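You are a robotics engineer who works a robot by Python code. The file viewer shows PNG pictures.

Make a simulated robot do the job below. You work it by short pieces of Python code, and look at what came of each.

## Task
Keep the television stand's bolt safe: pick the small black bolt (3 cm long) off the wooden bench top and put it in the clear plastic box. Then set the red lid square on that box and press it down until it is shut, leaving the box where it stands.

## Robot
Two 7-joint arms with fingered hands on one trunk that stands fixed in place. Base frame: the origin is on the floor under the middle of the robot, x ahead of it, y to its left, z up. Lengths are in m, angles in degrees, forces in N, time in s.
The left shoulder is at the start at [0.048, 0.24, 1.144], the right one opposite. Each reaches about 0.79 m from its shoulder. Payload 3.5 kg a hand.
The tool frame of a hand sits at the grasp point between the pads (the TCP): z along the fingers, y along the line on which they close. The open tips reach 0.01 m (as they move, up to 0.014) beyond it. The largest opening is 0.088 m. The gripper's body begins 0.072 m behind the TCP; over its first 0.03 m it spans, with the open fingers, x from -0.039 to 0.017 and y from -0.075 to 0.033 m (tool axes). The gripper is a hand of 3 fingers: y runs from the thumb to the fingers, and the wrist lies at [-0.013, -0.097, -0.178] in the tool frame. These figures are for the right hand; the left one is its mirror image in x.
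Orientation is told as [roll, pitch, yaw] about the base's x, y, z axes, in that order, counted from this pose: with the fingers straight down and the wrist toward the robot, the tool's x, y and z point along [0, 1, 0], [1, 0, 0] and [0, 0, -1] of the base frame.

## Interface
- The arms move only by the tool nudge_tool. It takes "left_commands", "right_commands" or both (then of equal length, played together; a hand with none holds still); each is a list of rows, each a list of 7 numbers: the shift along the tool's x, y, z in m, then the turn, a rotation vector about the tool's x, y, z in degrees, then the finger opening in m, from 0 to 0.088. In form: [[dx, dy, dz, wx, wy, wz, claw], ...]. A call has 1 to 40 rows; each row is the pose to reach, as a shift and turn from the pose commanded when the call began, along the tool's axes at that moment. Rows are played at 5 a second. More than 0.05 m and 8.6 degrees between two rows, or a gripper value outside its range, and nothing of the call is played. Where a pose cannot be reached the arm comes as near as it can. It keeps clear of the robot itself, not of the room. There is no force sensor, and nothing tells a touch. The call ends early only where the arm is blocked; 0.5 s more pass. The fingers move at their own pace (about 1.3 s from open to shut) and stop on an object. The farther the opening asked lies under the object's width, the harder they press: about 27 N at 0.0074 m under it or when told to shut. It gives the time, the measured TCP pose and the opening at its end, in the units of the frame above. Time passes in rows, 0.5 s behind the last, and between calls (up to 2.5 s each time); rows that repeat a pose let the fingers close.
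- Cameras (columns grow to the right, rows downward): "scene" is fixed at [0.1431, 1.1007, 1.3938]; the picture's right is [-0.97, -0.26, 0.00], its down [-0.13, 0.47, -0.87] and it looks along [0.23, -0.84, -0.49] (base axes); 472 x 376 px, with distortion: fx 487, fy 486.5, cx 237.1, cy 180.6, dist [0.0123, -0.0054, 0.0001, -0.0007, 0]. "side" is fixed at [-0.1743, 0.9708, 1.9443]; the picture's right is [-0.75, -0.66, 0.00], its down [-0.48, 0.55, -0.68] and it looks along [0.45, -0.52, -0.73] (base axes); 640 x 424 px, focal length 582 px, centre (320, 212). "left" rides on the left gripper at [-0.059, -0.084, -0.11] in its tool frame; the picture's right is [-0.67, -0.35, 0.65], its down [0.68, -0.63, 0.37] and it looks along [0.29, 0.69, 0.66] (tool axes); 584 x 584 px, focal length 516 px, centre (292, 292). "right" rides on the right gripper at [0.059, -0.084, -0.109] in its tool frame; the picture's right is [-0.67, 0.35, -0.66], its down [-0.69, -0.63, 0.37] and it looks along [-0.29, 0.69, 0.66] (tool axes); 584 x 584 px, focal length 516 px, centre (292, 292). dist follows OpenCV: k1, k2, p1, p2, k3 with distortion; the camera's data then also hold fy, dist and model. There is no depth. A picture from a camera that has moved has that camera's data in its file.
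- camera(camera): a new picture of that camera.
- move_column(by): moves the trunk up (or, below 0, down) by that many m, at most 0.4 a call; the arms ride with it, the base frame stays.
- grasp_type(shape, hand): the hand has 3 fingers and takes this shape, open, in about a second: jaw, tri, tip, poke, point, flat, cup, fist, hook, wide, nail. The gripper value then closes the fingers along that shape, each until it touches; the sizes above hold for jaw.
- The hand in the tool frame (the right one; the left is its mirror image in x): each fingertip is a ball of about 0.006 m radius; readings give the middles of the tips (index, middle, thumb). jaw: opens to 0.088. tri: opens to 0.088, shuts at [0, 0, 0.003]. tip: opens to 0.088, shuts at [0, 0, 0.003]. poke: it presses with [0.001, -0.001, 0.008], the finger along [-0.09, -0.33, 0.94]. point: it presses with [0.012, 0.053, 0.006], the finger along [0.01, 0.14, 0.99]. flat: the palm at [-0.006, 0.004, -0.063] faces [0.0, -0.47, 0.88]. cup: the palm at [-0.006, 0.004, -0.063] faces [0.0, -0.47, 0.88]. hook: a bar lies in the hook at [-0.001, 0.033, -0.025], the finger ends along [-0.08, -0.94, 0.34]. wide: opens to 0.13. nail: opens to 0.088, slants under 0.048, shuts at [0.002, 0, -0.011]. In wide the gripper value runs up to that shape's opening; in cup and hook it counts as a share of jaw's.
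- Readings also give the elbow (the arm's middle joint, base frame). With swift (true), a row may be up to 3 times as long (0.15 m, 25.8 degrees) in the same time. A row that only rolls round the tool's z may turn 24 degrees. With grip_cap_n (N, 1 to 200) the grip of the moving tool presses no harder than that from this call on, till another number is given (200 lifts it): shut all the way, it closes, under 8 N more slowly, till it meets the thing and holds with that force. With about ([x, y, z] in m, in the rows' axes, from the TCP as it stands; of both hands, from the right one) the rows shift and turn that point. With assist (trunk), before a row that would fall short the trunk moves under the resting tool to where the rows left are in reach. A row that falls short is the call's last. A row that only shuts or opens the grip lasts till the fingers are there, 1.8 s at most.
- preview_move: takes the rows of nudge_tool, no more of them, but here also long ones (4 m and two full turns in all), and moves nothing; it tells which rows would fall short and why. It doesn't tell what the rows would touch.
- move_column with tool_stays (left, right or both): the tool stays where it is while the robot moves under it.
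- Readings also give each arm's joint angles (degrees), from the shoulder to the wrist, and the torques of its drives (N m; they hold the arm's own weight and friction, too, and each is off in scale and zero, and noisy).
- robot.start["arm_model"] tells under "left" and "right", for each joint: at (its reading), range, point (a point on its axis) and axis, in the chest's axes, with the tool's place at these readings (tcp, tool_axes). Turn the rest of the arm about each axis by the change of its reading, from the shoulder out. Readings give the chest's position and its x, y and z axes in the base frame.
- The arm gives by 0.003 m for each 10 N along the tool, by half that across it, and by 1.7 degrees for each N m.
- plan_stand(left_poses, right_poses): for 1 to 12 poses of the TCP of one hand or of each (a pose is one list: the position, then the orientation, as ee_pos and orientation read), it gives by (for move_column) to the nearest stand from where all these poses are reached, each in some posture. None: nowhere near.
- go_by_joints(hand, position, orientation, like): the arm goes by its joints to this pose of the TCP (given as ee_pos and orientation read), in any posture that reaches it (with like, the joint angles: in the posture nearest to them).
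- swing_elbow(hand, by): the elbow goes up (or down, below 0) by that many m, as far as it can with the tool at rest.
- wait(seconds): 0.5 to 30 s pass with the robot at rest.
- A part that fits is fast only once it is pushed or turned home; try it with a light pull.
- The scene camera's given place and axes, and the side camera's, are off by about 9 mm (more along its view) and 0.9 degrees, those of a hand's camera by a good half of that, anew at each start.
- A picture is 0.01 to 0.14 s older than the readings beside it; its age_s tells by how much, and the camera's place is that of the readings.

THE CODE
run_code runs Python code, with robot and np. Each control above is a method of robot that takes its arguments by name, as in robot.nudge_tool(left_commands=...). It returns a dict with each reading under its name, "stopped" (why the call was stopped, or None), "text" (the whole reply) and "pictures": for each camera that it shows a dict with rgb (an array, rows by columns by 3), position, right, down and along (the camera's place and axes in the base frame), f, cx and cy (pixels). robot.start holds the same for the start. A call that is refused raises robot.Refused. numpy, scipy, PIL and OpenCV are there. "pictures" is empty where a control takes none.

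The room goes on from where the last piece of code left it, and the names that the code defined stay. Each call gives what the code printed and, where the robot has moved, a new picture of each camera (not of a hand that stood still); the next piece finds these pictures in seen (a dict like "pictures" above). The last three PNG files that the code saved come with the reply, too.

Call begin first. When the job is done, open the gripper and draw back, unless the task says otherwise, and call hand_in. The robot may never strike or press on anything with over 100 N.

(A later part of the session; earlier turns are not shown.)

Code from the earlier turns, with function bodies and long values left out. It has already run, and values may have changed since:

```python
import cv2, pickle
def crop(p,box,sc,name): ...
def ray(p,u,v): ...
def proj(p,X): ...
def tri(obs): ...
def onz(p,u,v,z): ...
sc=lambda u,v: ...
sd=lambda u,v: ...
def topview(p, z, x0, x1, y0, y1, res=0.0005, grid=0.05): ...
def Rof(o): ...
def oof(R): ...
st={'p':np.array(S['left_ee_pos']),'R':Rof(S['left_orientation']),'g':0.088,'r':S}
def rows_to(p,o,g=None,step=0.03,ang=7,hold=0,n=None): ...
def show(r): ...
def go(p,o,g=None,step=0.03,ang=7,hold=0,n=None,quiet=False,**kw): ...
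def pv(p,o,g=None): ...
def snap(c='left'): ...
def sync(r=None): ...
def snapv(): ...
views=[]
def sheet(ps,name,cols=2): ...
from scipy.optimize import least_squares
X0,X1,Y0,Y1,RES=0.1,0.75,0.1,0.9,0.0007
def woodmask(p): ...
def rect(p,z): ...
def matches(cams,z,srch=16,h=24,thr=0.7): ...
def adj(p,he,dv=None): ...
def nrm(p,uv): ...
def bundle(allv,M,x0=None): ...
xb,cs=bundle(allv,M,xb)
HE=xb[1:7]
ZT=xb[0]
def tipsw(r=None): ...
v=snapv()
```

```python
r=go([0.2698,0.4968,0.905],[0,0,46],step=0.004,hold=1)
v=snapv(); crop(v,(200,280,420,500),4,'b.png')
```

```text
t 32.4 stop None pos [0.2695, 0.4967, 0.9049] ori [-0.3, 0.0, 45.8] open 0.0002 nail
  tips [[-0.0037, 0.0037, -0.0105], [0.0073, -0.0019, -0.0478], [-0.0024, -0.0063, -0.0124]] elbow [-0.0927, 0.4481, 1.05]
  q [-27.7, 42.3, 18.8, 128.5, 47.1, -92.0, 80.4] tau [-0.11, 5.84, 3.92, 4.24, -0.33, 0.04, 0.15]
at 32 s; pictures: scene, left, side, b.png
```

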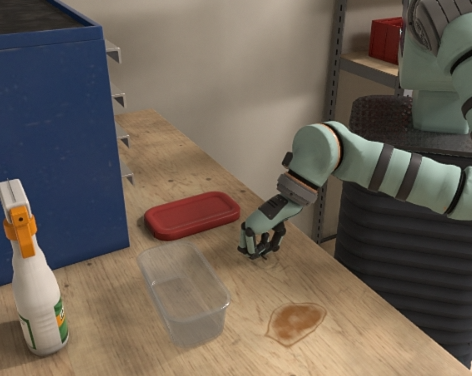

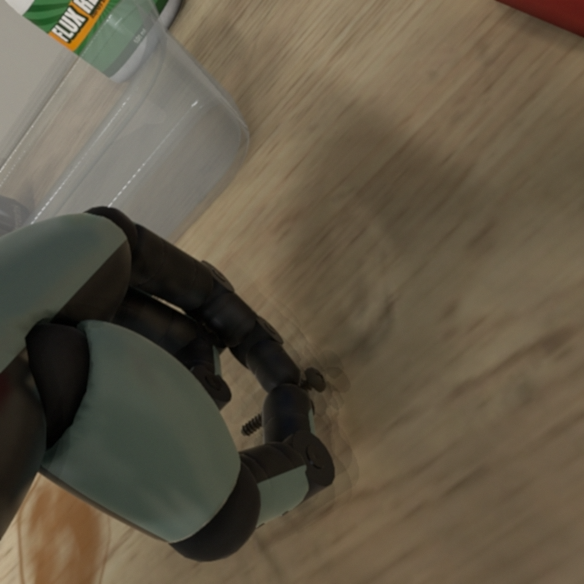

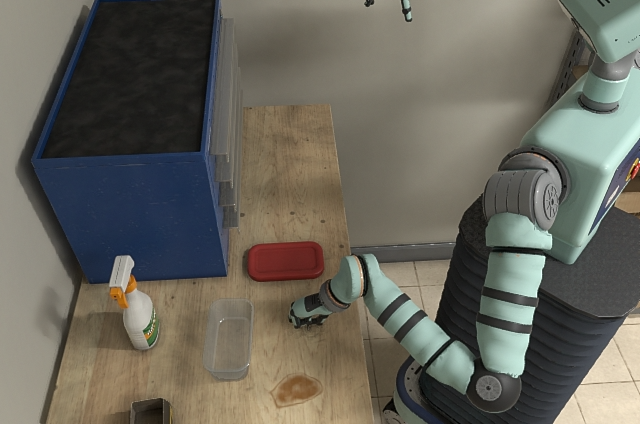

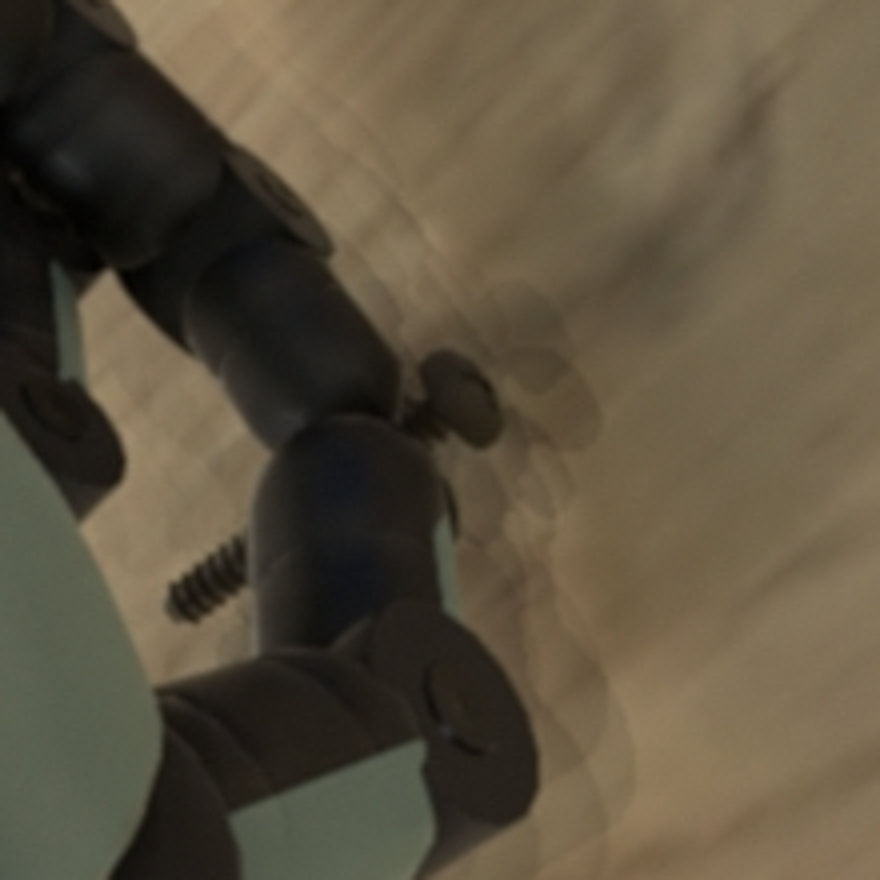

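```python
r=go([0.2698,0.4968,0.985],[0,0,46],step=0.008,hold=1)
v=snapv(); crop(v,(200,280,420,500),4,'b.png')
pv([0.351,0.627,0.985],[0,0,-47])
pv([0.351,0.627,0.90],[0,0,-47])
```

```text
t 34.8 stop None pos [0.2685, 0.4955, 0.9868] ori [-0.3, 0.0, 45.9] open 0.0002 nail
  tips [[-0.004, 0.0032, -0.011], [0.0073, -0.0019, -0.0478], [-0.0024, -0.0063, -0.0124]] elbow [-0.0825, 0.4758, 1.084]
  q [-27.3, 50.0, 29.5, 136.1, 66.2, -107.3, 89.1] tau [-0.26, 6.03, 4.31, 2.92, -0.33, -0.03, 0.16]
every row is in reach
left fingertips at the last pose, as now bent (base frame): [[0.349, 0.622, 0.996], [0.354, 0.633, 1.033], [0.344, 0.631, 0.997]]
every row is in reach
left fingertips at the last pose, as now bent (base frame): [[0.35, 0.622, 0.911], [0.354, 0.633, 0.948], [0.344, 0.631, 0.912]]
at 35 s; pictures: scene, left, side, b.png
```

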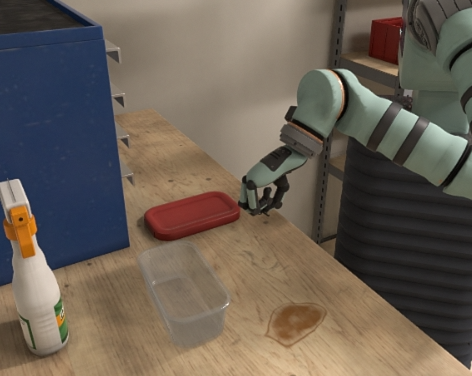

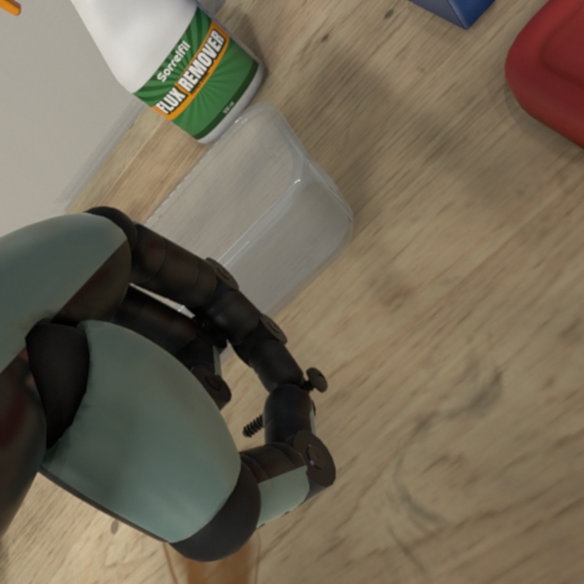

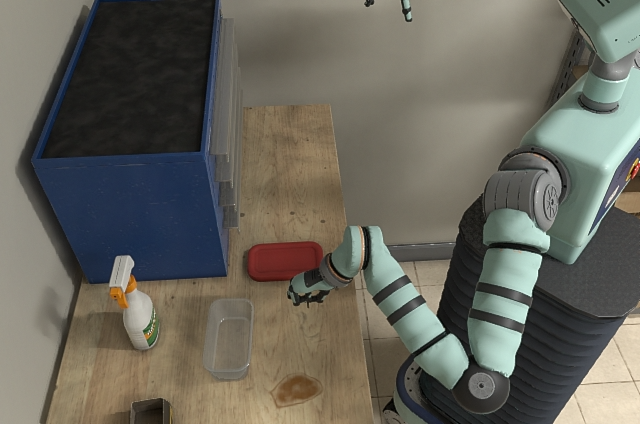

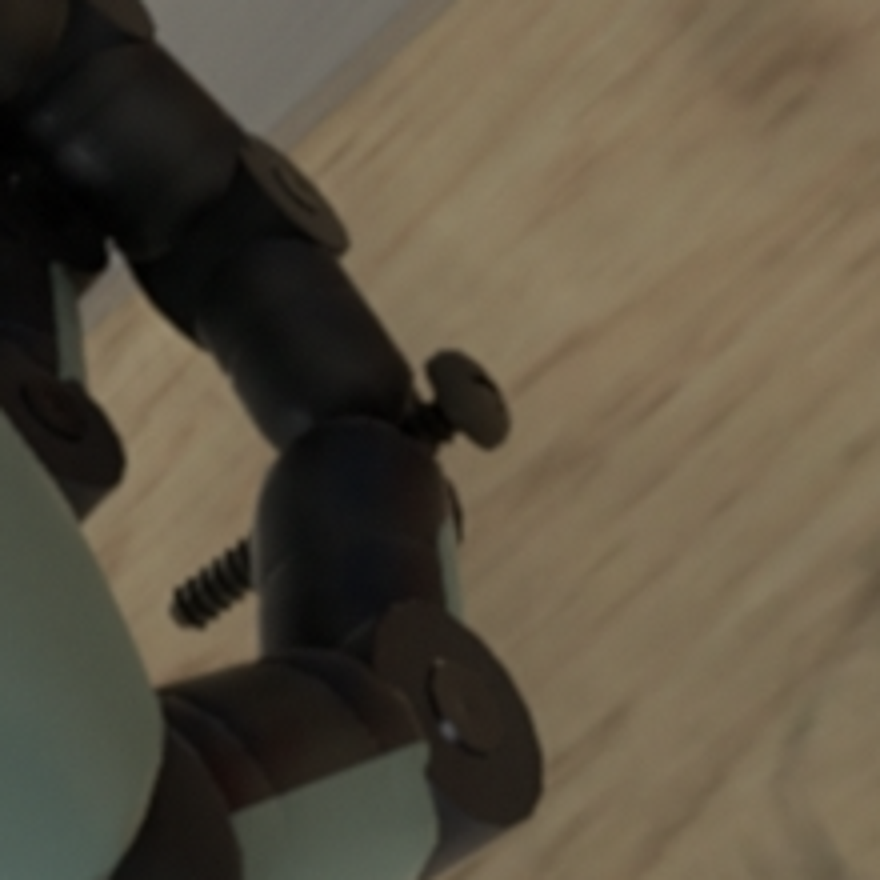

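```python
r=go([0.351,0.627,0.985],[0,0,20],step=0.012,ang=4,hold=1); snapv()
r=go([0.360,0.620,0.985],[0,0,-47],step=0.012,ang=4,hold=1); v=snapv()
sheet(views[-2:],'a.png')
```

```text
t 37.8 stop None pos [0.3507, 0.6264, 0.9849] ori [-0.4, 0.2, 20.1] open 0.0002 nail
  tips [[-0.004, 0.0032, -0.011], [0.0073, -0.0019, -0.0478], [-0.0024, -0.0063, -0.0124]] elbow [-0.012, 0.5072, 1.1056]
  q [-13.0, 59.4, 31.7, 95.0, 81.3, -80.5, 28.5] tau [3.03, 8.4, 5.07, 3.43, -0.17, 0.17, 0.19]
t 41.7 stop None pos [0.3596, 0.6208, 0.9866] ori [-0.3, -0.2, -46.8] open 0.0002 nail
  tips [[-0.004, 0.0032, -0.011], [0.0073, -0.0019, -0.0478], [-0.0024, -0.0063, -0.0124]] elbow [0.0792, 0.5195, 1.1345]
  q [8.8, 66.0, 21.9, 59.7, 128.7, -112.9, -40.1] tau [6.69, 10.56, 4.18, 3.91, 0.05, 0.08, 0.19]
at 42 s; pictures: scene, left, side, a.png
```

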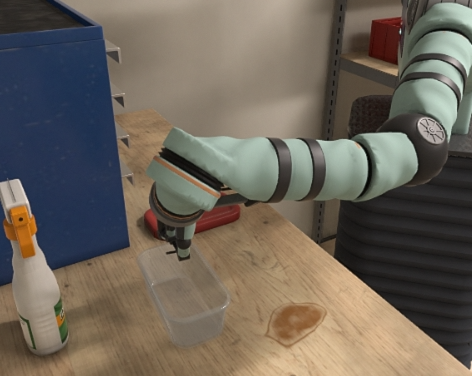

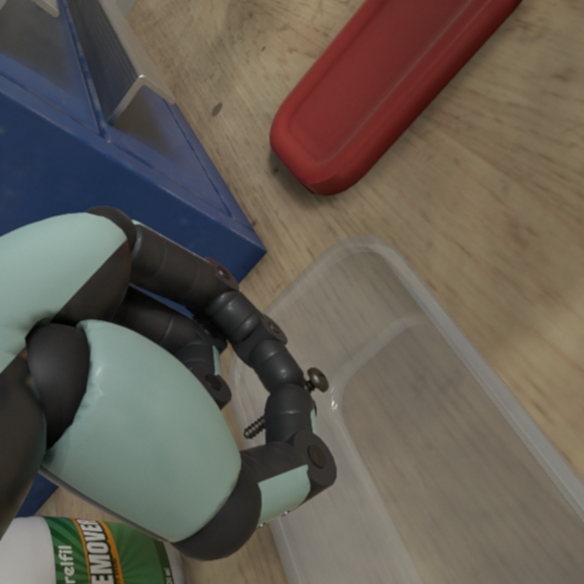

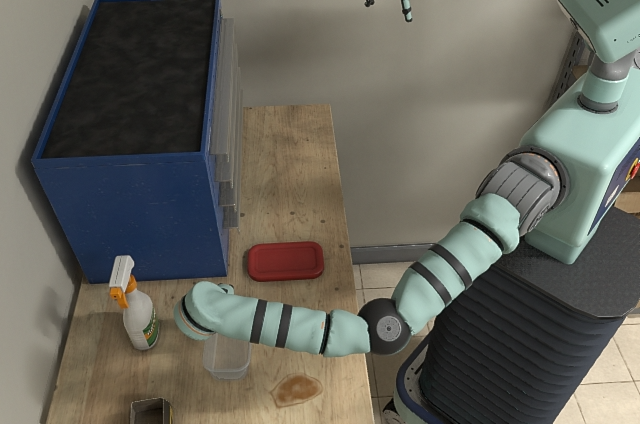

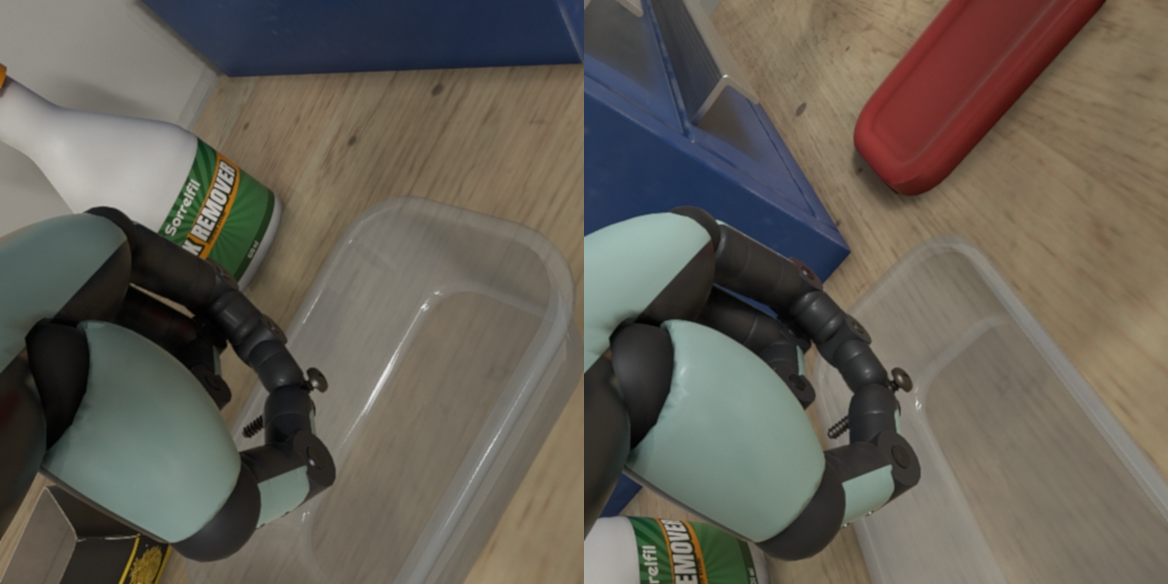

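```python
def rrect(cx,cy,z,yaw,L,W,rad,n=120):
    pts=[];nr=[]
    a,b=L/2-rad,W/2-rad
    for k,(sx,sy) in enumerate([(1,1),(-1,1),(-1,-1),(1,-1)]):
        for t in np.linspace(0,np.pi/2,9):
            an=k*np.pi/2+t; pts.append([sx*a+rad*np.cos(an),sy*b+rad*np.sin(an)]); nr.append([np.cos(an),np.sin(an)])
        sx2,sy2=[(1,1),(-1,1),(-1,-1),(1,-1)][(k+1)%4]; an=(k+1)*np.pi/2
        m=22 if k%2==0 else 9
        for t in np.linspace(0,1,m+2)[1:-1]:
            pts.append([(sx+(sx2-sx)*t)*a+rad*np.cos(an),(sy+(sy2-sy)*t)*b+rad*np.sin(an)]); nr.append([np.cos(an),np.sin(an)])
    c,s=np.cos(np.radians(yaw)),np.sin(np.radians(yaw)); Rm=np.array([[c,-s],[s,c]])
    P=np.array(pts)@Rm.T+[cx,cy]; N=np.array(nr)@Rm.T
    return np.c_[P,np.full(len(P),z)],np.c_[N,np.zeros(len(N))]
def overlay(c,Ps,sc=2,box=None,dots=True):
    im=np.ascontiguousarray(cv2.resize(c['rgb'],None,fx=sc,fy=sc,interpolation=cv2.INTER_CUBIC))
    for P,col in Ps:
        for u,w in (proj(c,P)+.5)*sc-.5:
            if abs(u)<1e4 and abs(w)<1e4: cv2.circle(im,(int(round(u)),int(round(w))),1,col,-1)
    if box: im=im[box[1]*sc:box[3]*sc,box[0]*sc:box[2]*sc]
    return im
bx=np.array([0.351,0.627,0.958,-48,0.166,0.092,0.024])
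cv_=[cs[1],cs[2],cs[3],cs[9],adj(views[-2],HE),adj(views[-1],HE)]
sheet([overlay(c,[(rrect(*bx)[0],(255,0,0))],1) for c in cv_],'a.png',3)
```

```text
at 42 s; pictures: a.png
```

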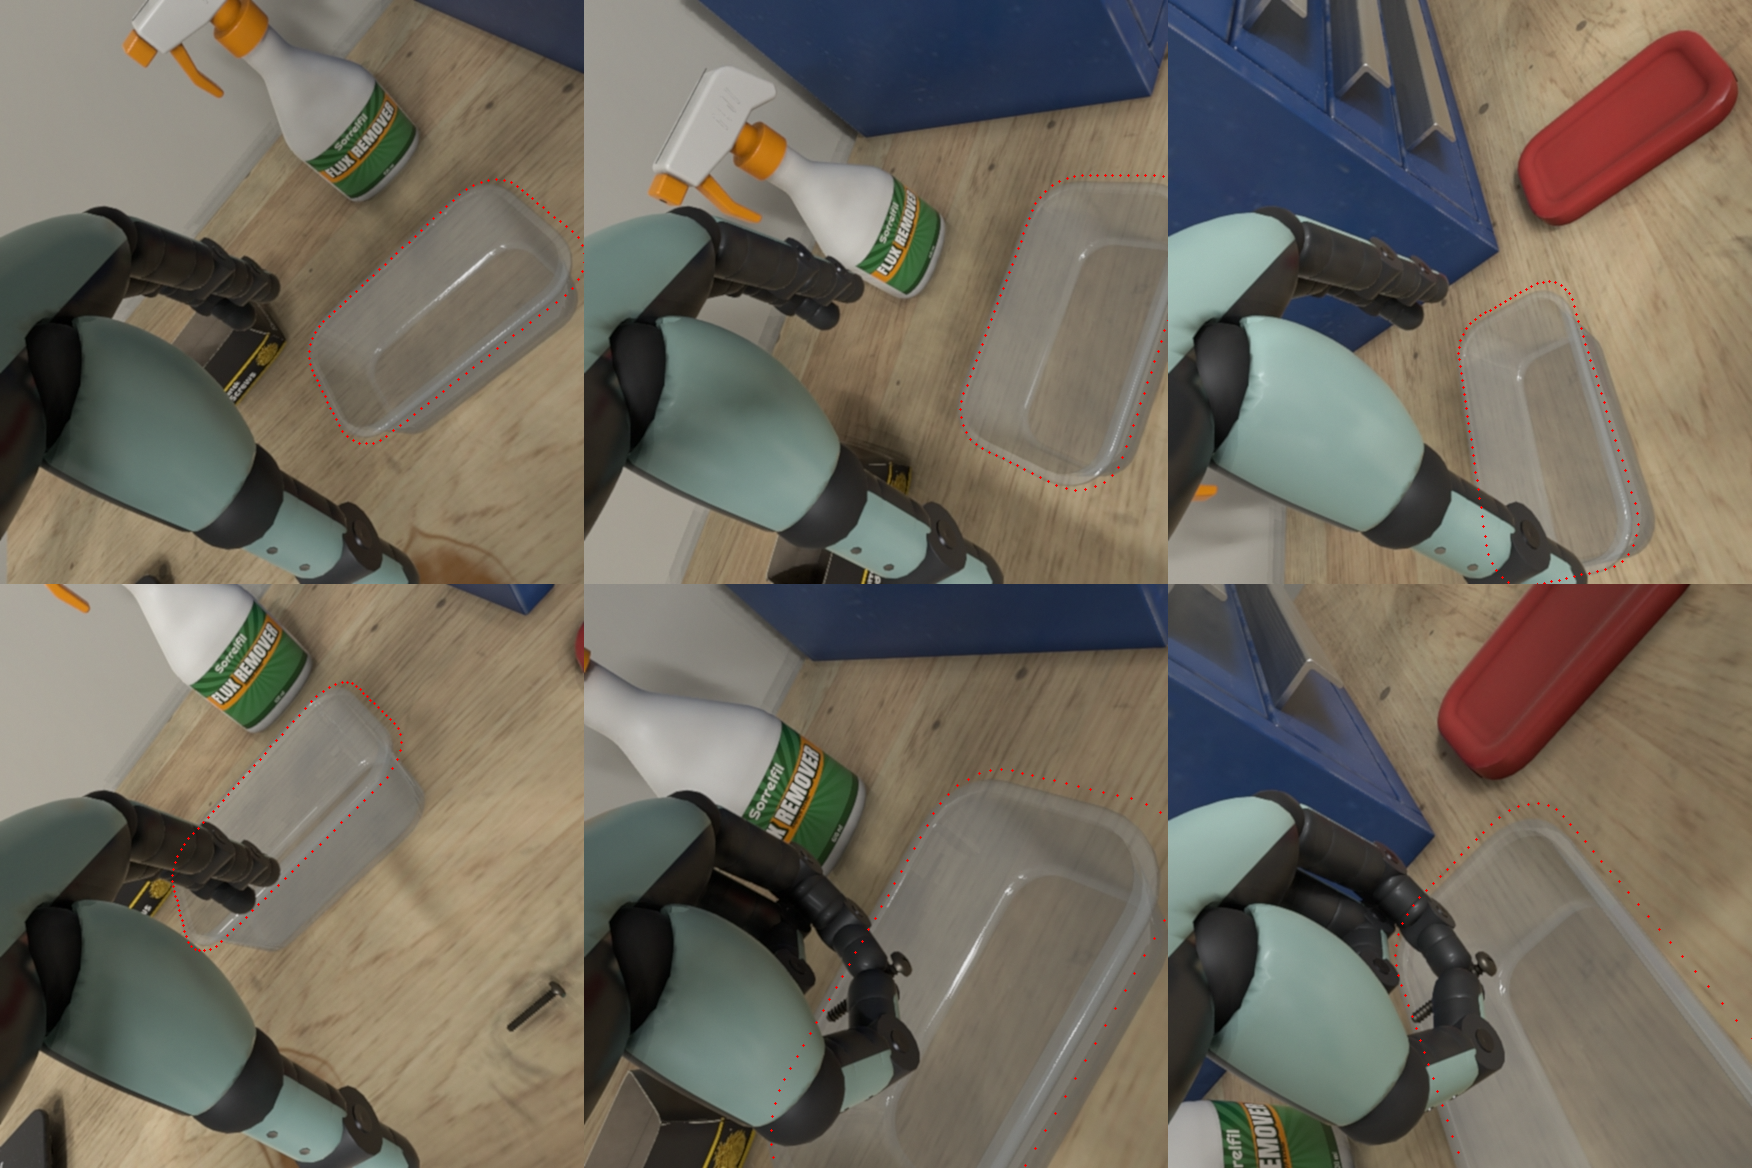

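```python
def boxmodel(x):
    cx,cy,z,yaw,L,W,rad,Lb,Wb,rb=x[:10]
    return np.vstack([rrect(cx,cy,z,yaw,L-0.001,W-0.001,rad-0.0005)[0],rrect(cx,cy,z-0.002,yaw,L,W,rad)[0],rrect(cx,cy,ZT+0.002,yaw,Lb,Wb,rb)[0]])
def lidmodel(x):
    cx,cy,h,yaw,L,W,rad,e=x[:8]
    out=[rrect(cx,cy,ZT,yaw,L,W,rad)[0]]
    for t in np.linspace(0,np.pi/2,5):
        d=e*(1-np.cos(t)); out.append(rrect(cx,cy,ZT+h-e+e*np.sin(t),yaw,L-2*d,W-2*d,rad-d)[0])
    return np.vstack(out)
def hullof(c,P):
    P=P[(P-c['position'])@c['along']>0.02]
    uv=proj(c,P); idx=cv2.convexHull(uv.astype(np.float32),returnPoints=False)[:,0]; return uv[idx]
def sdist(H,Q):
    E=np.roll(H,-1,0)-H; l=np.linalg.norm(E,axis=1); k=l>1e-3; E=E[k]/l[k,None]; Hh=H[k]
    N=np.c_[E[:,1],-E[:,0]]; N*=np.sign(((Hh-H.mean(0))*N).sum(1))[:,None]
    return (Q@N.T-(Hh*N).sum(1)).max(1)
from scipy.ndimage import map_coordinates
def feat(c,kind):
    f=cv2.GaussianBlur(c['rgb'].astype(np.float32),(0,0),0.7)+1
    R,G,B=f[...,0],f[...,1],f[...,2]
    if kind=='box': return -(R-B)/(R+B)   # inside high
    return (R-G)/np.float32(100)
def edges(c,P,kind,w=10,sp=5):
    H=hullof(c,P); F=feat(c,kind); wm=woodmask(c); out=[]
    Hc=np.vstack([H,H[:1]]); s=np.r_[0,np.cumsum(np.linalg.norm(np.diff(Hc,axis=0),axis=1))]
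    ss=np.arange(0,s[-1],sp); Q=np.c_[np.interp(ss,s,Hc[:,0]),np.interp(ss,s,Hc[:,1])]
    T=np.roll(Q,-1,0)-np.roll(Q,1,0); T/=np.linalg.norm(T,axis=1)[:,None]; N=np.c_[T[:,1],-T[:,0]]; N*=np.sign(((Q-H.mean(0))*N).sum(1))[:,None]
    ts=np.arange(-w,w+.01,.25); hh,ww=F.shape
    for q,t,n in zip(Q,T,N):
        L=q+ts[:,None]*n
        if L.min()<3 or L[:,0].max()>ww-4 or L[:,1].max()>hh-4: continue
        pr=np.mean([map_coordinates(F,[(L+k*t)[:,1],(L+k*t)[:,0]],order=1) for k in(-2,-1,0,1,2)],0)
        g=pr[:-8]-pr[8:]; i=g.argmax()
        if i in(0,len(g)-1) or g[i]<(0.018 if kind=='box' else 0.15): continue
        e=q+ts[i+4]*n; o=(e+7*n).round().astype(int); inn=(e-4*n).round().astype(int)
        if not(0<=o[0]<ww and 0<=o[1]<hh): continue
        if kind=='box':
            px=c['rgb'][inn[1],inn[0]].astype(int)
            if not wm[o[1],o[0]] or px[0]<70 or px[1]>px[0]+2: continue
        out.append(e)
    return np.array(out).reshape(-1,2)
def silfit(cams,model,x0,kind,free,ws=(16,8,4,3),prior=None):
    x=np.array(x0,float); free=np.array(free)
    for w in ws:
        Es=[edges(c,model(x),kind,w if c['f']<520 and c['f']>500 else max(3,w/3),5 if c['f']<520 and c['f']>500 else 3) for c in cams]
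        def res(y):
            xx=x.copy(); xx[free]=y; P=model(xx)
            return np.concatenate([sdist(hullof(c,P),E) for c,E in zip(cams,Es) if len(E)])
        s=least_squares(res,x[free],loss='cauchy',f_scale=0.8,x_scale=np.where(np.abs(x[free])>5,0.5,0.001),diff_step=1e-5); x[free]=s.x
    P=model(x); print(x,[(len(E),round(float(np.median(np.abs(sdist(hullof(c,P),E)))),2)) for c,E in zip(cams,Es) if len(E)])
    return x,Es
def refine(v,he=None,ref=None):
    # small pose correction of a new view against the calibrated views, by the wood grain
    c=adj(v,HE) if 'tcp' in v else dict(v)
    ref=ref or cs
    rs=rect(c,ZT); h=20; srch=8; ok=cv2.erode(rs[1],np.ones((2*h+5,2*h+5),np.uint8),borderValue=0); obs=[]
    for im,okr in REF:
        both=ok&okr
        for r in range(h+srch+1,both.shape[0]-h-srch-1,16):
            for cc in range(h+srch+1,both.shape[1]-h-srch-1,16):
                if not both[r,cc]: continue
                N=cv2.matchTemplate(im[r-h-srch:r+h+srch+1,cc-h-srch:cc+h+srch+1],rs[0][r-h:r+h+1,cc-h:cc+h+1],cv2.TM_CCOEFF_NORMED); _,mx,_,(a,b)=cv2.minMaxLoc(N)
                if mx<0.75 or a in(0,2*srch) or b in(0,2*srch): continue
                gx=(N[b,a+1]-N[b,a-1])/2;gy=(N[b+1,a]-N[b-1,a])/2
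                H=np.array([[N[b,a+1]+N[b,a-1]-2*mx,(N[b+1,a+1]+N[b-1,a-1]-N[b+1,a-1]-N[b-1,a+1])/4],[0,N[b+1,a]+N[b-1,a]-2*mx]]);H[1,0]=H[0,1]
                if np.linalg.eigvalsh(H).max()>-0.006: continue
                d=-np.linalg.solve(H,[gx,gy])
                obs.append([*proj(c,[X1-r*RES,Y1-cc*RES,ZT])[0],X1-(r+b-srch+d[1])*RES,Y1-(cc+a-srch+d[0])*RES])
    obs=np.array(obs)
    if len(obs)<4: print('few',len(obs)); return c
    A=nrm(c,obs[:,:2])
    def res(d):
        q=adj(c,np.zeros(6),d); a=A@np.array([q['right'],q['down'],q['along']]); a=q['position']+a*((ZT-q['position'][2])/a[:,2])[:,None]
        e=((a[:,:2]-obs[:,2:])/0.0004).ravel(); e=np.sign(e)*np.sqrt(np.log1p(e*e))
        return np.r_[e,d/np.array([.0006]*3+[.0012]*3)]
    s=least_squares(res,np.zeros(6),x_scale=0.001); print('refine',len(obs),s.x*1000,np.median(np.abs(s.fun)).round(2))
    return adj(c,np.zeros(6),s.x)
REF=[]
for k in (0,1,2,3,4,5,6,7,8,9,12):
    im,m=rect(cs[k],ZT); REF.append((im,cv2.erode(m,np.ones((45,45),np.uint8),borderValue=0)))
near=[refine(views[-2]),refine(views[-1])]
bcams=[cs[k] for k in (0,1,2,3,6,7,8,9,11,12)]+near
xbox,Es=silfit(bcams,boxmodel,[0.350,0.628,0.956,-48,0.162,0.088,0.024,0.138,0.066,0.018],'box',range(10))
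lcams=[cs[k] for k in (3,4,5,6,7,8,10,11,12)]+near[1:]
xlid,El=silfit(lcams,lidmodel,[0.416,0.402,0.016,45,0.172,0.10,0.026,0.004],'lid',range(8))
def ov2(c,P,E):
    im=np.ascontiguousarray(c['rgb'].copy()); cv2.polylines(im,[np.round(hullof(c,P)*16).astype(np.int32)],True,(0,255,0),1,cv2.LINE_AA,4)
    for u,w in E: im[int(round(w)),int(round(u))]=(255,0,255)
    return im
sheet([ov2(bcams[k],boxmodel(xbox),Es[k]) for k in (1,2,3,7,10,11)],'a.png',3)
```

```text
refine 265 [-0.7272 -0.9417  0.1745  0.8402 -0.5694 -1.1356] 0.16
refine 460 [-0.6599 -0.2224  0.738  -0.2622 -0.3671  0.3084] 0.16
[  0.3516   0.6305   0.9592 -48.4763   0.1622   0.0908   0.0265   0.143    0.071    0.0222] [(98, 0.25), (147, 0.27), (129, 0.26), (112, 0.26), (56, 0.27), (65, 0.29), (68, 0.25), (107, 0.25), (91, 0.25), (78, 0.25), (139, 0.25), (102, 0.24)]
[ 0.4179  0.4022  0.0155 44.8822  0.1687  0.0963  0.0294  0.0011] [(123, 0.25), (146, 0.01), (129, 0.25), (127, 0.24), (61, 0.25), (76, 0.25), (71, 0.01), (71, 0.25), (69, 0.5), (97, 0.25)]
at 42 s; pictures: a.png
```

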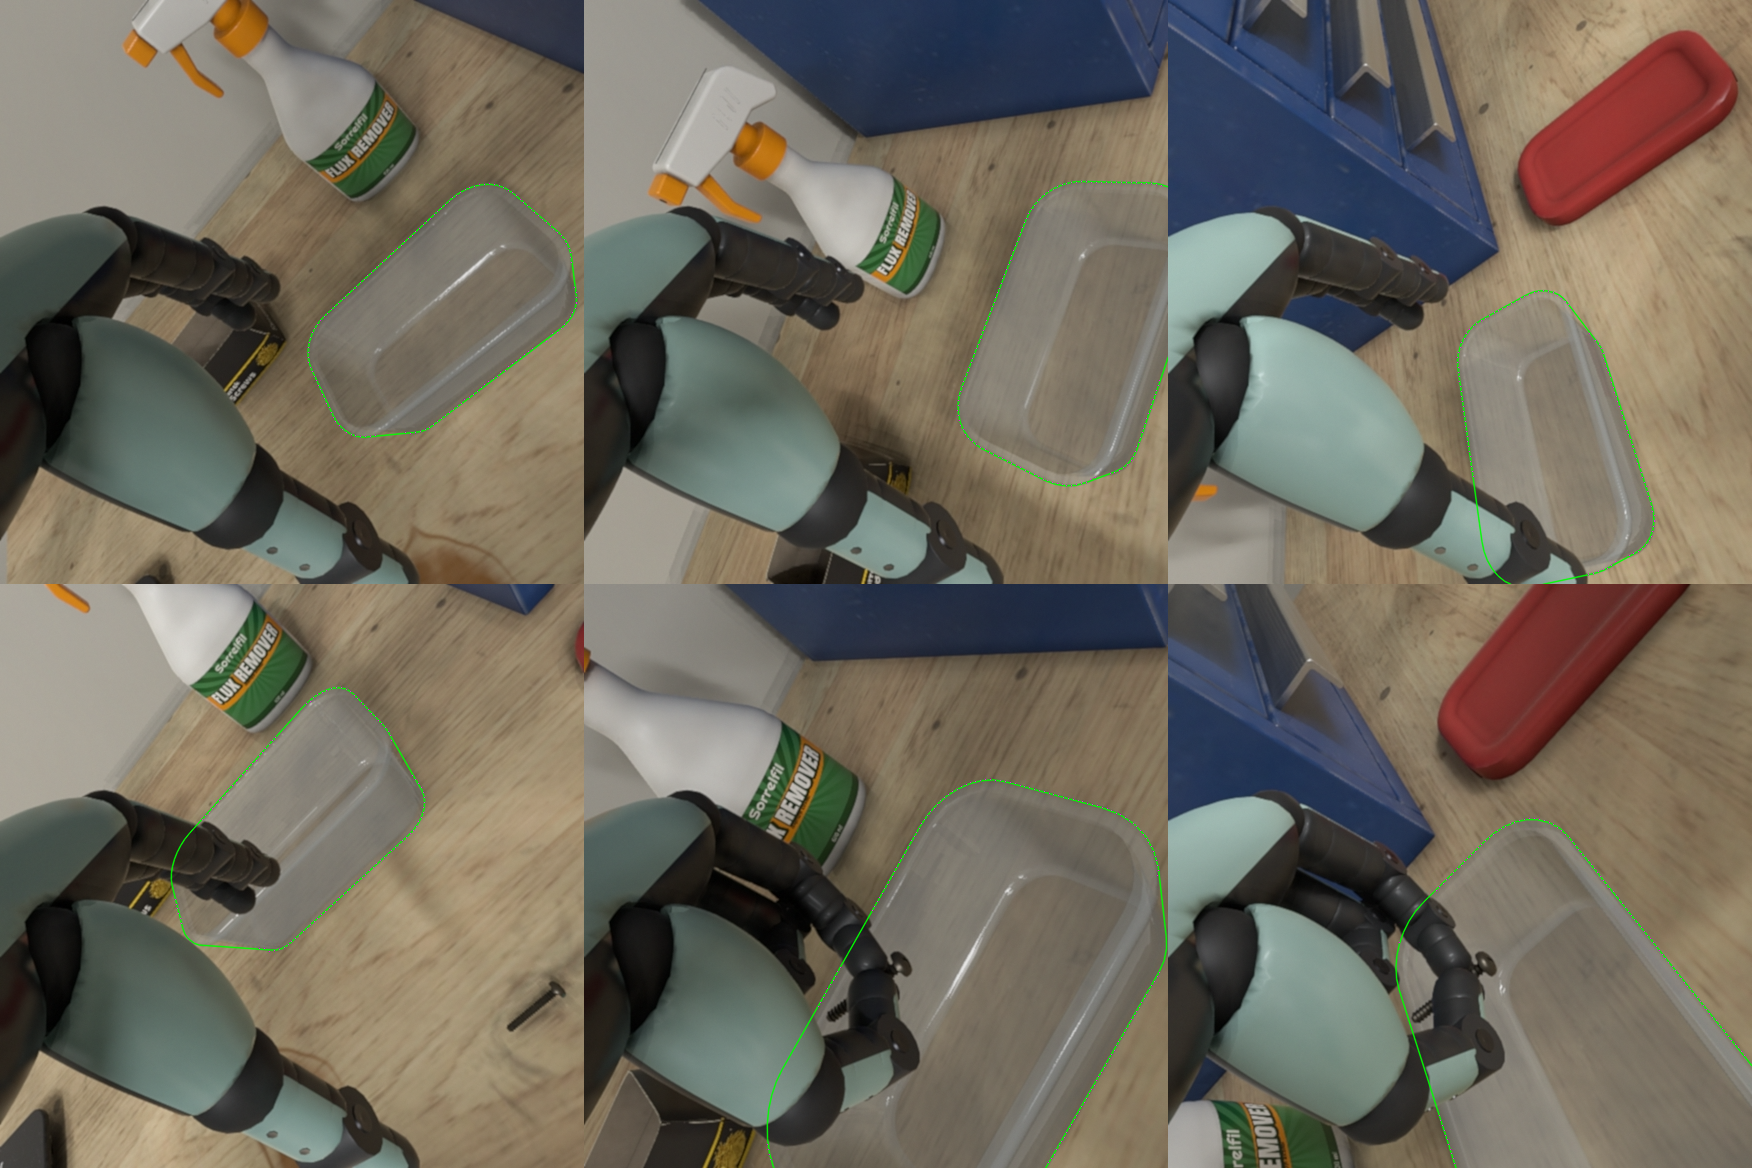

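```python
r=go([0.357,0.6245,0.985],[0,0,-48.5],step=0.008,quiet=True)
r=go([0.357,0.6245,0.93],[0,0,-48.5],step=0.008,hold=1); v=snapv()
crop(robot.camera(camera='scene')['pictures']['scene'],(110,170,350,370),4,'a.png')
```

```text
t 44.2 stop None pos [0.3554, 0.6255, 0.9299] ori [-0.4, -0.2, -48.1] open 0.0002 nail
  tips [[-0.004, 0.0032, -0.011], [0.0073, -0.0019, -0.0478], [-0.0024, -0.0063, -0.0124]] elbow [0.0911, 0.5062, 1.1129]
  q [11.6, 61.3, 20.5, 51.7, 122.9, -110.7, -50.1] tau [6.78, 10.05, 3.74, 4.05, 0.07, 0.09, 0.19]
at 44 s; pictures: scene, left, side, a.png
```

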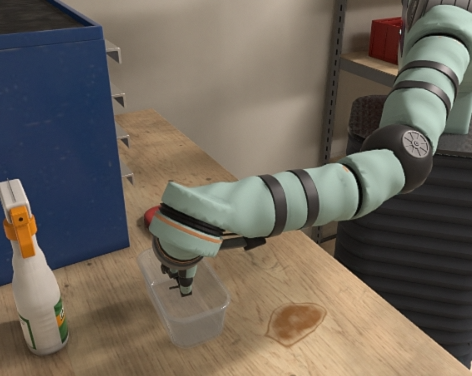

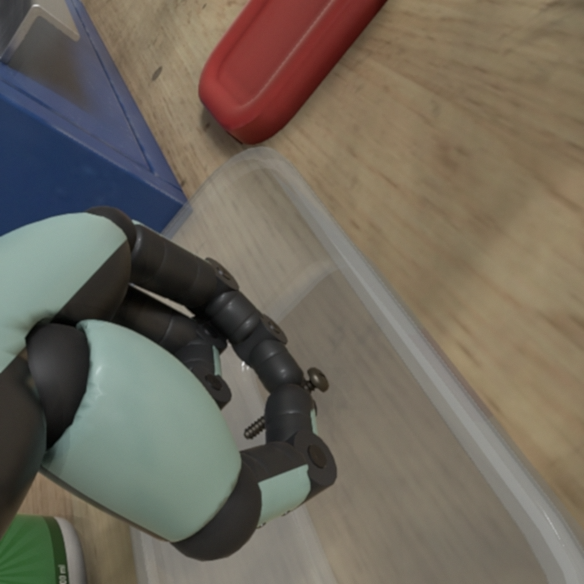

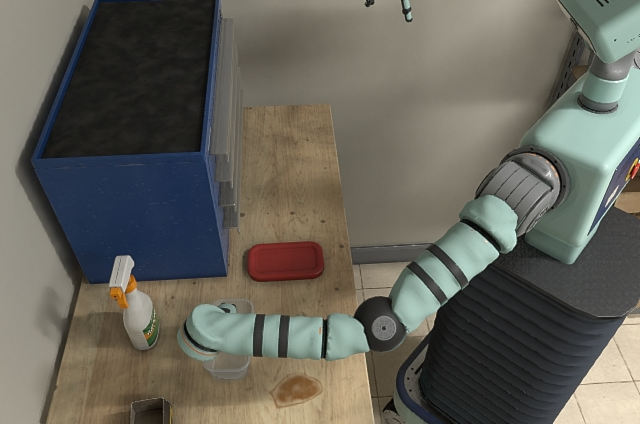

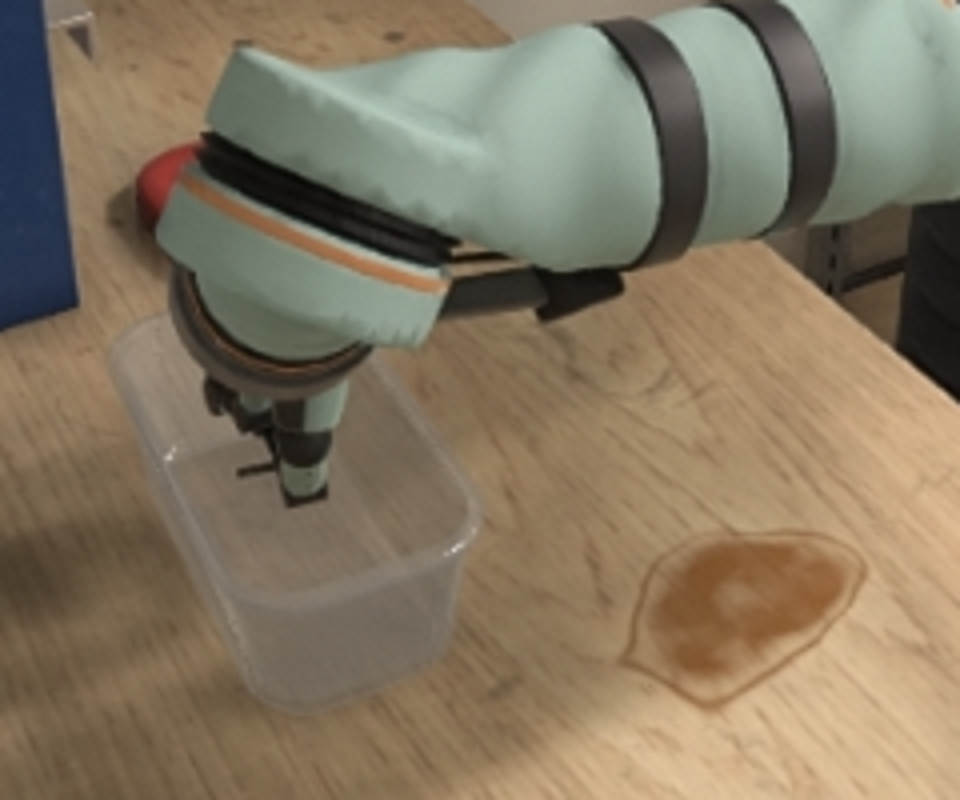

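```python
r=go([0.358,0.624,0.8995],[0,0,-48.5],step=0.005,hold=1); a=snapv()
r=go(st['p'],st['R'],g=0.016,n=1,hold=5); b=snapv()
sheet([a,b],'a.png')
```

```text
t 46.3 stop None pos [0.3566, 0.622, 0.9005] ori [-0.4, -0.2, -48.1] open 0.0002 nail
  tips [[-0.0046, 0.0038, -0.0109], [0.0073, -0.0019, -0.0478], [-0.0024, -0.0063, -0.0124]] elbow [0.1023, 0.4999, 1.1018]
  q [13.5, 58.8, 19.8, 47.2, 119.3, -108.3, -55.3] tau [6.67, 9.8, 2.67, 3.48, -0.19, -0.11, 0.1]
t 48.4 stop None pos [0.3579, 0.6241, 0.8989] ori [-0.4, -0.2, -48.1] open 0.0167 nail
  tips [[-0.0025, 0.0135, -0.0103], [0.0069, -0.0031, -0.0402], [-0.002, -0.0145, -0.0118]] elbow [0.0972, 0.4992, 1.1036]
  q [13.4, 58.7, 19.8, 47.2, 119.2, -108.2, -55.4] tau [7.58, 9.9, 3.42, 3.94, 0.13, -0.01, 0.19]
at 48 s; pictures: scene, left, side, a.png
```

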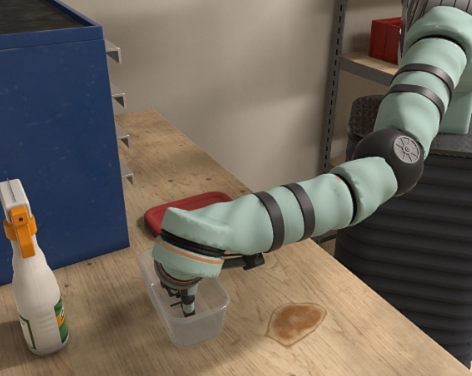

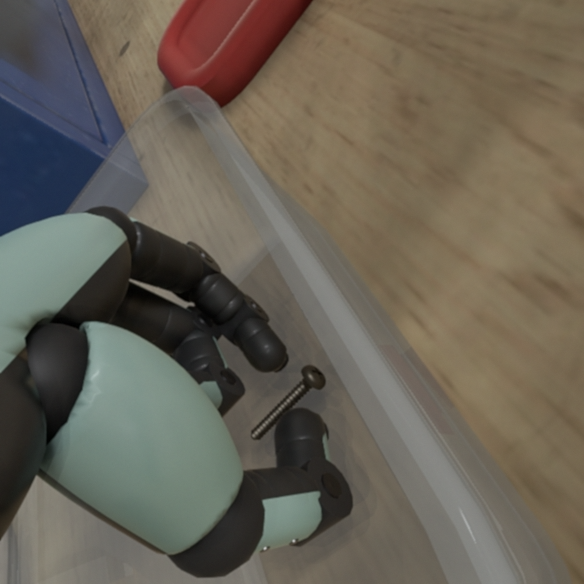

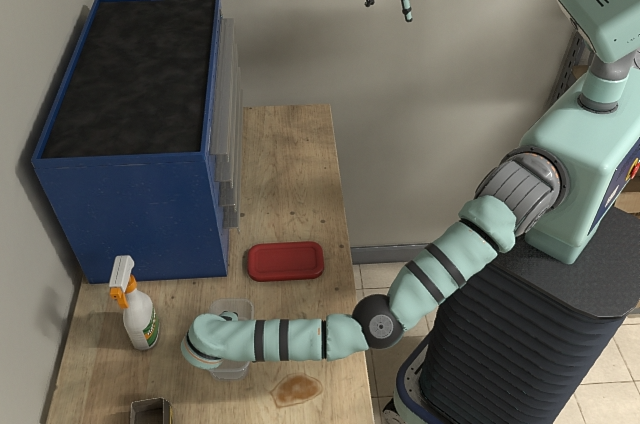

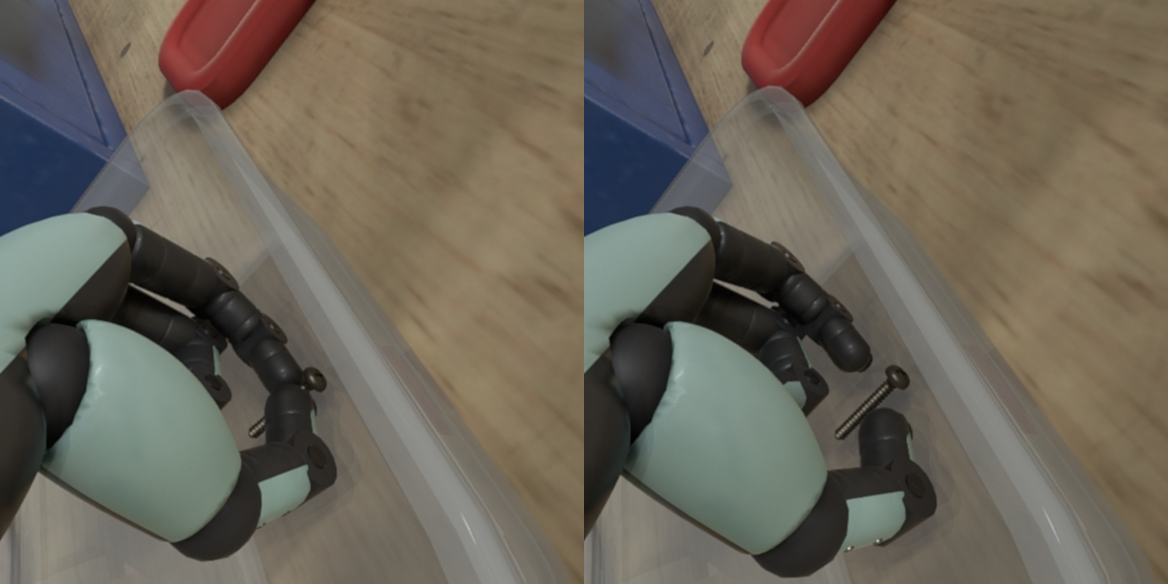

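```python
r=go([0.358,0.624,0.93],[0,0,-48.5],step=0.006,quiet=True)
r=go([0.358,0.624,1.03],[0,0,-48.5],step=0.015,quiet=True)
new=[]
for p,o in [([0.30,0.65,1.05],[0,0,-25]),([0.30,0.60,1.05],[0,0,20]),([0.31,0.585,1.05],[0,0,42])]:
    r=go(p,o,step=0.02,ang=5,hold=2); new.append(refine(snapv()))
fx=[]
for k,n in ((11,'scene'),(12,'side')):
    q=dict(cs[k]); q['rgb']=snap(n)['rgb']; fx.append(q)
xbox2,Es=silfit(new+fx[:1],boxmodel,xbox,'box',[0,1,3],ws=(8,4,3))
sheet([ov2(c,boxmodel(xbox2),E) for c,E in zip(new,Es)],'a.png',3)
```

```text
t 53.5 stop None pos [0.3003, 0.6517, 1.051] ori [-0.2, -0.2, -25.1] open 0.0167 nail
  tips [[-0.0025, 0.0135, -0.0103], [0.0069, -0.0031, -0.0402], [-0.002, -0.0145, -0.0118]] elbow [-0.0047, 0.528, 1.1562]
  q [-13.7, 69.5, 41.6, 75.1, 127.6, -104.0, -21.5] tau [2.15, 10.0, 4.83, 2.81, 0.12, 0.08, 0.16]
refine 231 [-0.4482  0.2178 -0.5999  0.2984  1.2403 -0.2704] 0.14
t 55.7 stop None pos [0.299, 0.5999, 1.0512] ori [-0.3, 0.1, 20.3] open 0.0167 nail
  tips [[-0.0025, 0.0135, -0.0103], [0.0069, -0.0031, -0.0402], [-0.002, -0.0145, -0.0118]] elbow [-0.0654, 0.5142, 1.1469]
  q [-29.0, 63.4, 45.7, 109.7, 91.2, -85.7, 38.0] tau [0.74, 7.75, 5.17, 1.68, -0.1, 0.09, 0.14]
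refine 335 [ 0.542  -0.1188  0.4282  0.0966 -1.2754 -0.3502] 0.12
t 57.5 stop None pos [0.3093, 0.5868, 1.0505] ori [-0.2, 0.1, 42.0] open 0.0167 nail
  tips [[-0.0025, 0.0135, -0.0103], [0.0069, -0.0031, -0.0402], [-0.002, -0.0145, -0.0118]] elbow [-0.0541, 0.5253, 1.1734]
  q [-29.9, 69.5, 39.7, 116.4, 80.2, -92.2, 74.6] tau [2.27, 7.42, 5.25, 1.4, -0.28, 0.05, 0.16]
refine 513 [ 1.1772 -0.5235  0.6056 -0.0211 -0.7971  0.9451] 0.14
[  0.3515   0.6305   0.9592 -48.4374   0.1622   0.0908   0.0265   0.143    0.071    0.0222] [(153, 0.26), (146, 0.25), (145, 0.25), (89, 0.25)]
at 58 s; pictures: scene, left, side, a.png
```

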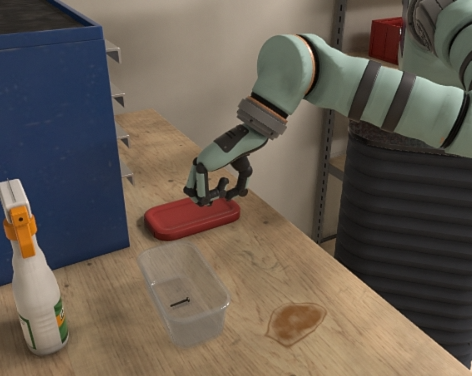

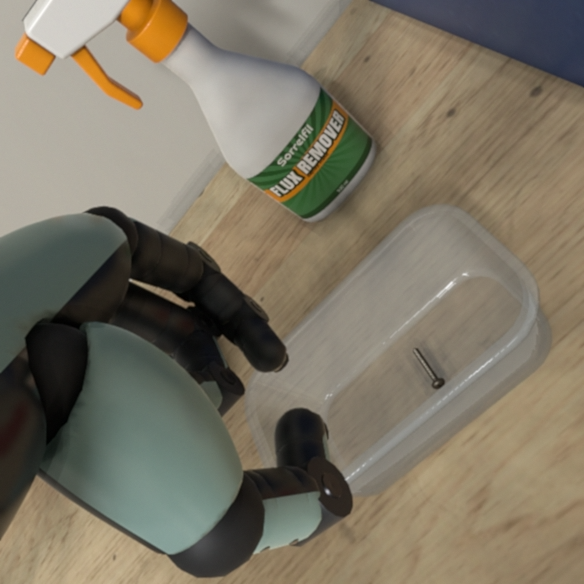

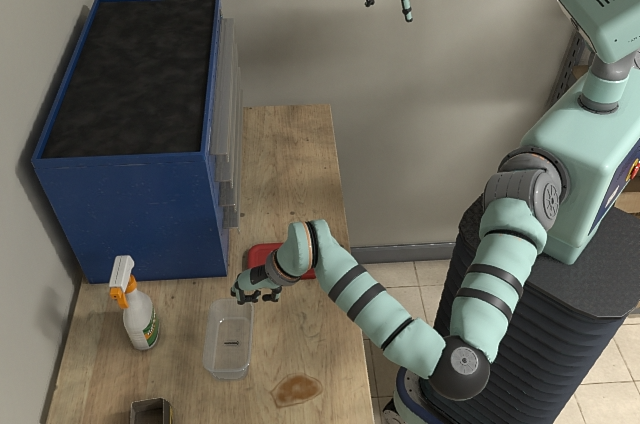

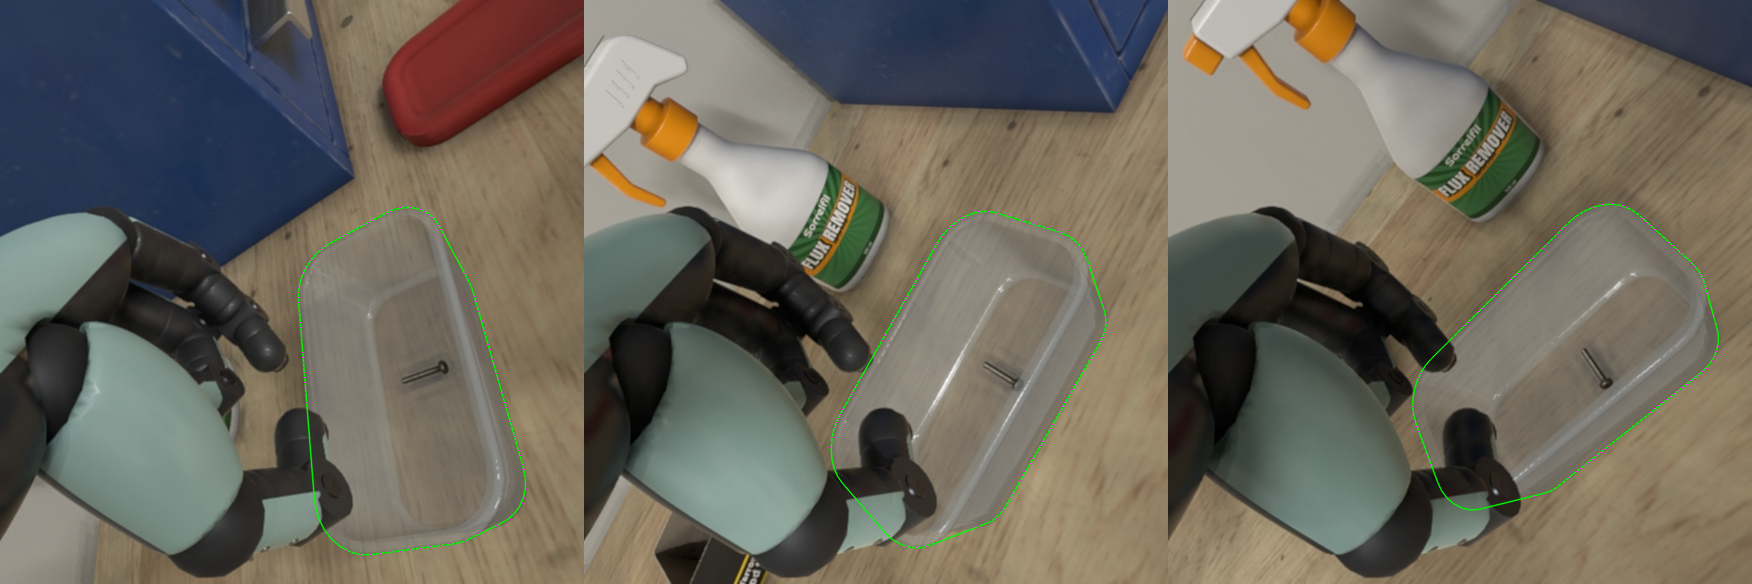

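```python
n_=np.array([1,1,0])/2**.5
for o in ([(cs[6],244,87),(cs[7],450,72),(cs[3],284,138)],[(cs[6],222,65),(cs[7],444,42),(cs[3],268,123)],[(cs[6],272,213),(cs[7],410,207),(cs[3],330,251)]):
    X,e=tri(o); print(X,e,X@n_)
print('lid',np.r_[xlid[:2],0]@n_)
r=go([0.36,0.45,1.03],[0,0,-45.1],step=0.02,ang=5)
r=robot.grasp_type(shape='wide',hand='left'); st['r']=r; show(r)
for g in (0.13,0.115,0.10,0.095,0.085,0.118):
    r=go(st['p'],st['R'],g=g,n=1,hold=2,quiet=True,grip_cap_n=200); print(g,r['left_opening'],r['left_fingertips'])
```

```text
[0.4978 0.458  0.9882] [0.001, 0.0, 0.001] 0.6759074747261995
[0.4998 0.4565 1.0072] [0.0004, 0.0006, 0.0003] 0.6761941442582978
[0.4913 0.5147 0.8994] [0.0012, 0.0007, 0.0007] 0.7112985774679128
lid 0.5798613287324283
t 61.5 stop None pos [0.3604, 0.4507, 1.0307] ori [-0.1, 0.1, -44.9] open 0.0167 nail
  tips [[-0.0025, 0.0135, -0.0103], [0.0069, -0.0031, -0.0402], [-0.002, -0.0145, -0.0118]] elbow [0.0166, 0.5226, 1.1431]
  q [-7.9, 68.7, 21.7, 106.3, 122.4, -90.9, -12.0] tau [5.15, 8.21, 5.0, 2.58, 0.11, 0.11, 0.12]
t 62.4 stop None pos [0.3601, 0.4506, 1.0308] ori [-0.2, -0.1, -44.8] open 0.1275 wide
  tips [[-0.0049, 0.0692, -0.0125], [0.0089, 0.0686, -0.0097], [0.0011, -0.0692, -0.0102]] elbow [0.0166, 0.5226, 1.1431]
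  q [-8.0, 68.6, 21.8, 106.3, 122.4, -90.8, -12.0] tau [4.68, 7.91, 5.15, 2.1, 0.11, 0.15, 0.13]
0.13 0.13 [[-0.0051, 0.0699, -0.012], [0.0091, 0.0713, -0.0111], [0.0001, -0.0712, -0.0131]]
0.115 0.1149 [[-0.0044, 0.0634, -0.0065], [0.0092, 0.0636, -0.0055], [-0.0001, -0.0623, -0.0068]]
0.1 0.1006 [[-0.0045, 0.055, -0.0013], [0.0092, 0.0558, 0.0001], [0.0003, -0.0565, -0.0021]]
0.095 0.0972 [[-0.0047, 0.0526, -0.0001], [0.0083, 0.0532, 0.0009], [0.0004, -0.0521, -0.0011]]
0.085 0.0854 [[-0.0048, 0.0485, 0.0029], [0.0093, 0.048, 0.0031], [0.0004, -0.0495, 0.0018]]
0.118 0.1223 [[-0.005, 0.0646, -0.0074], [0.0094, 0.0649, -0.0063], [-0.0002, -0.0651, -0.0077]]
at 71 s; pictures: scene, left, side
```

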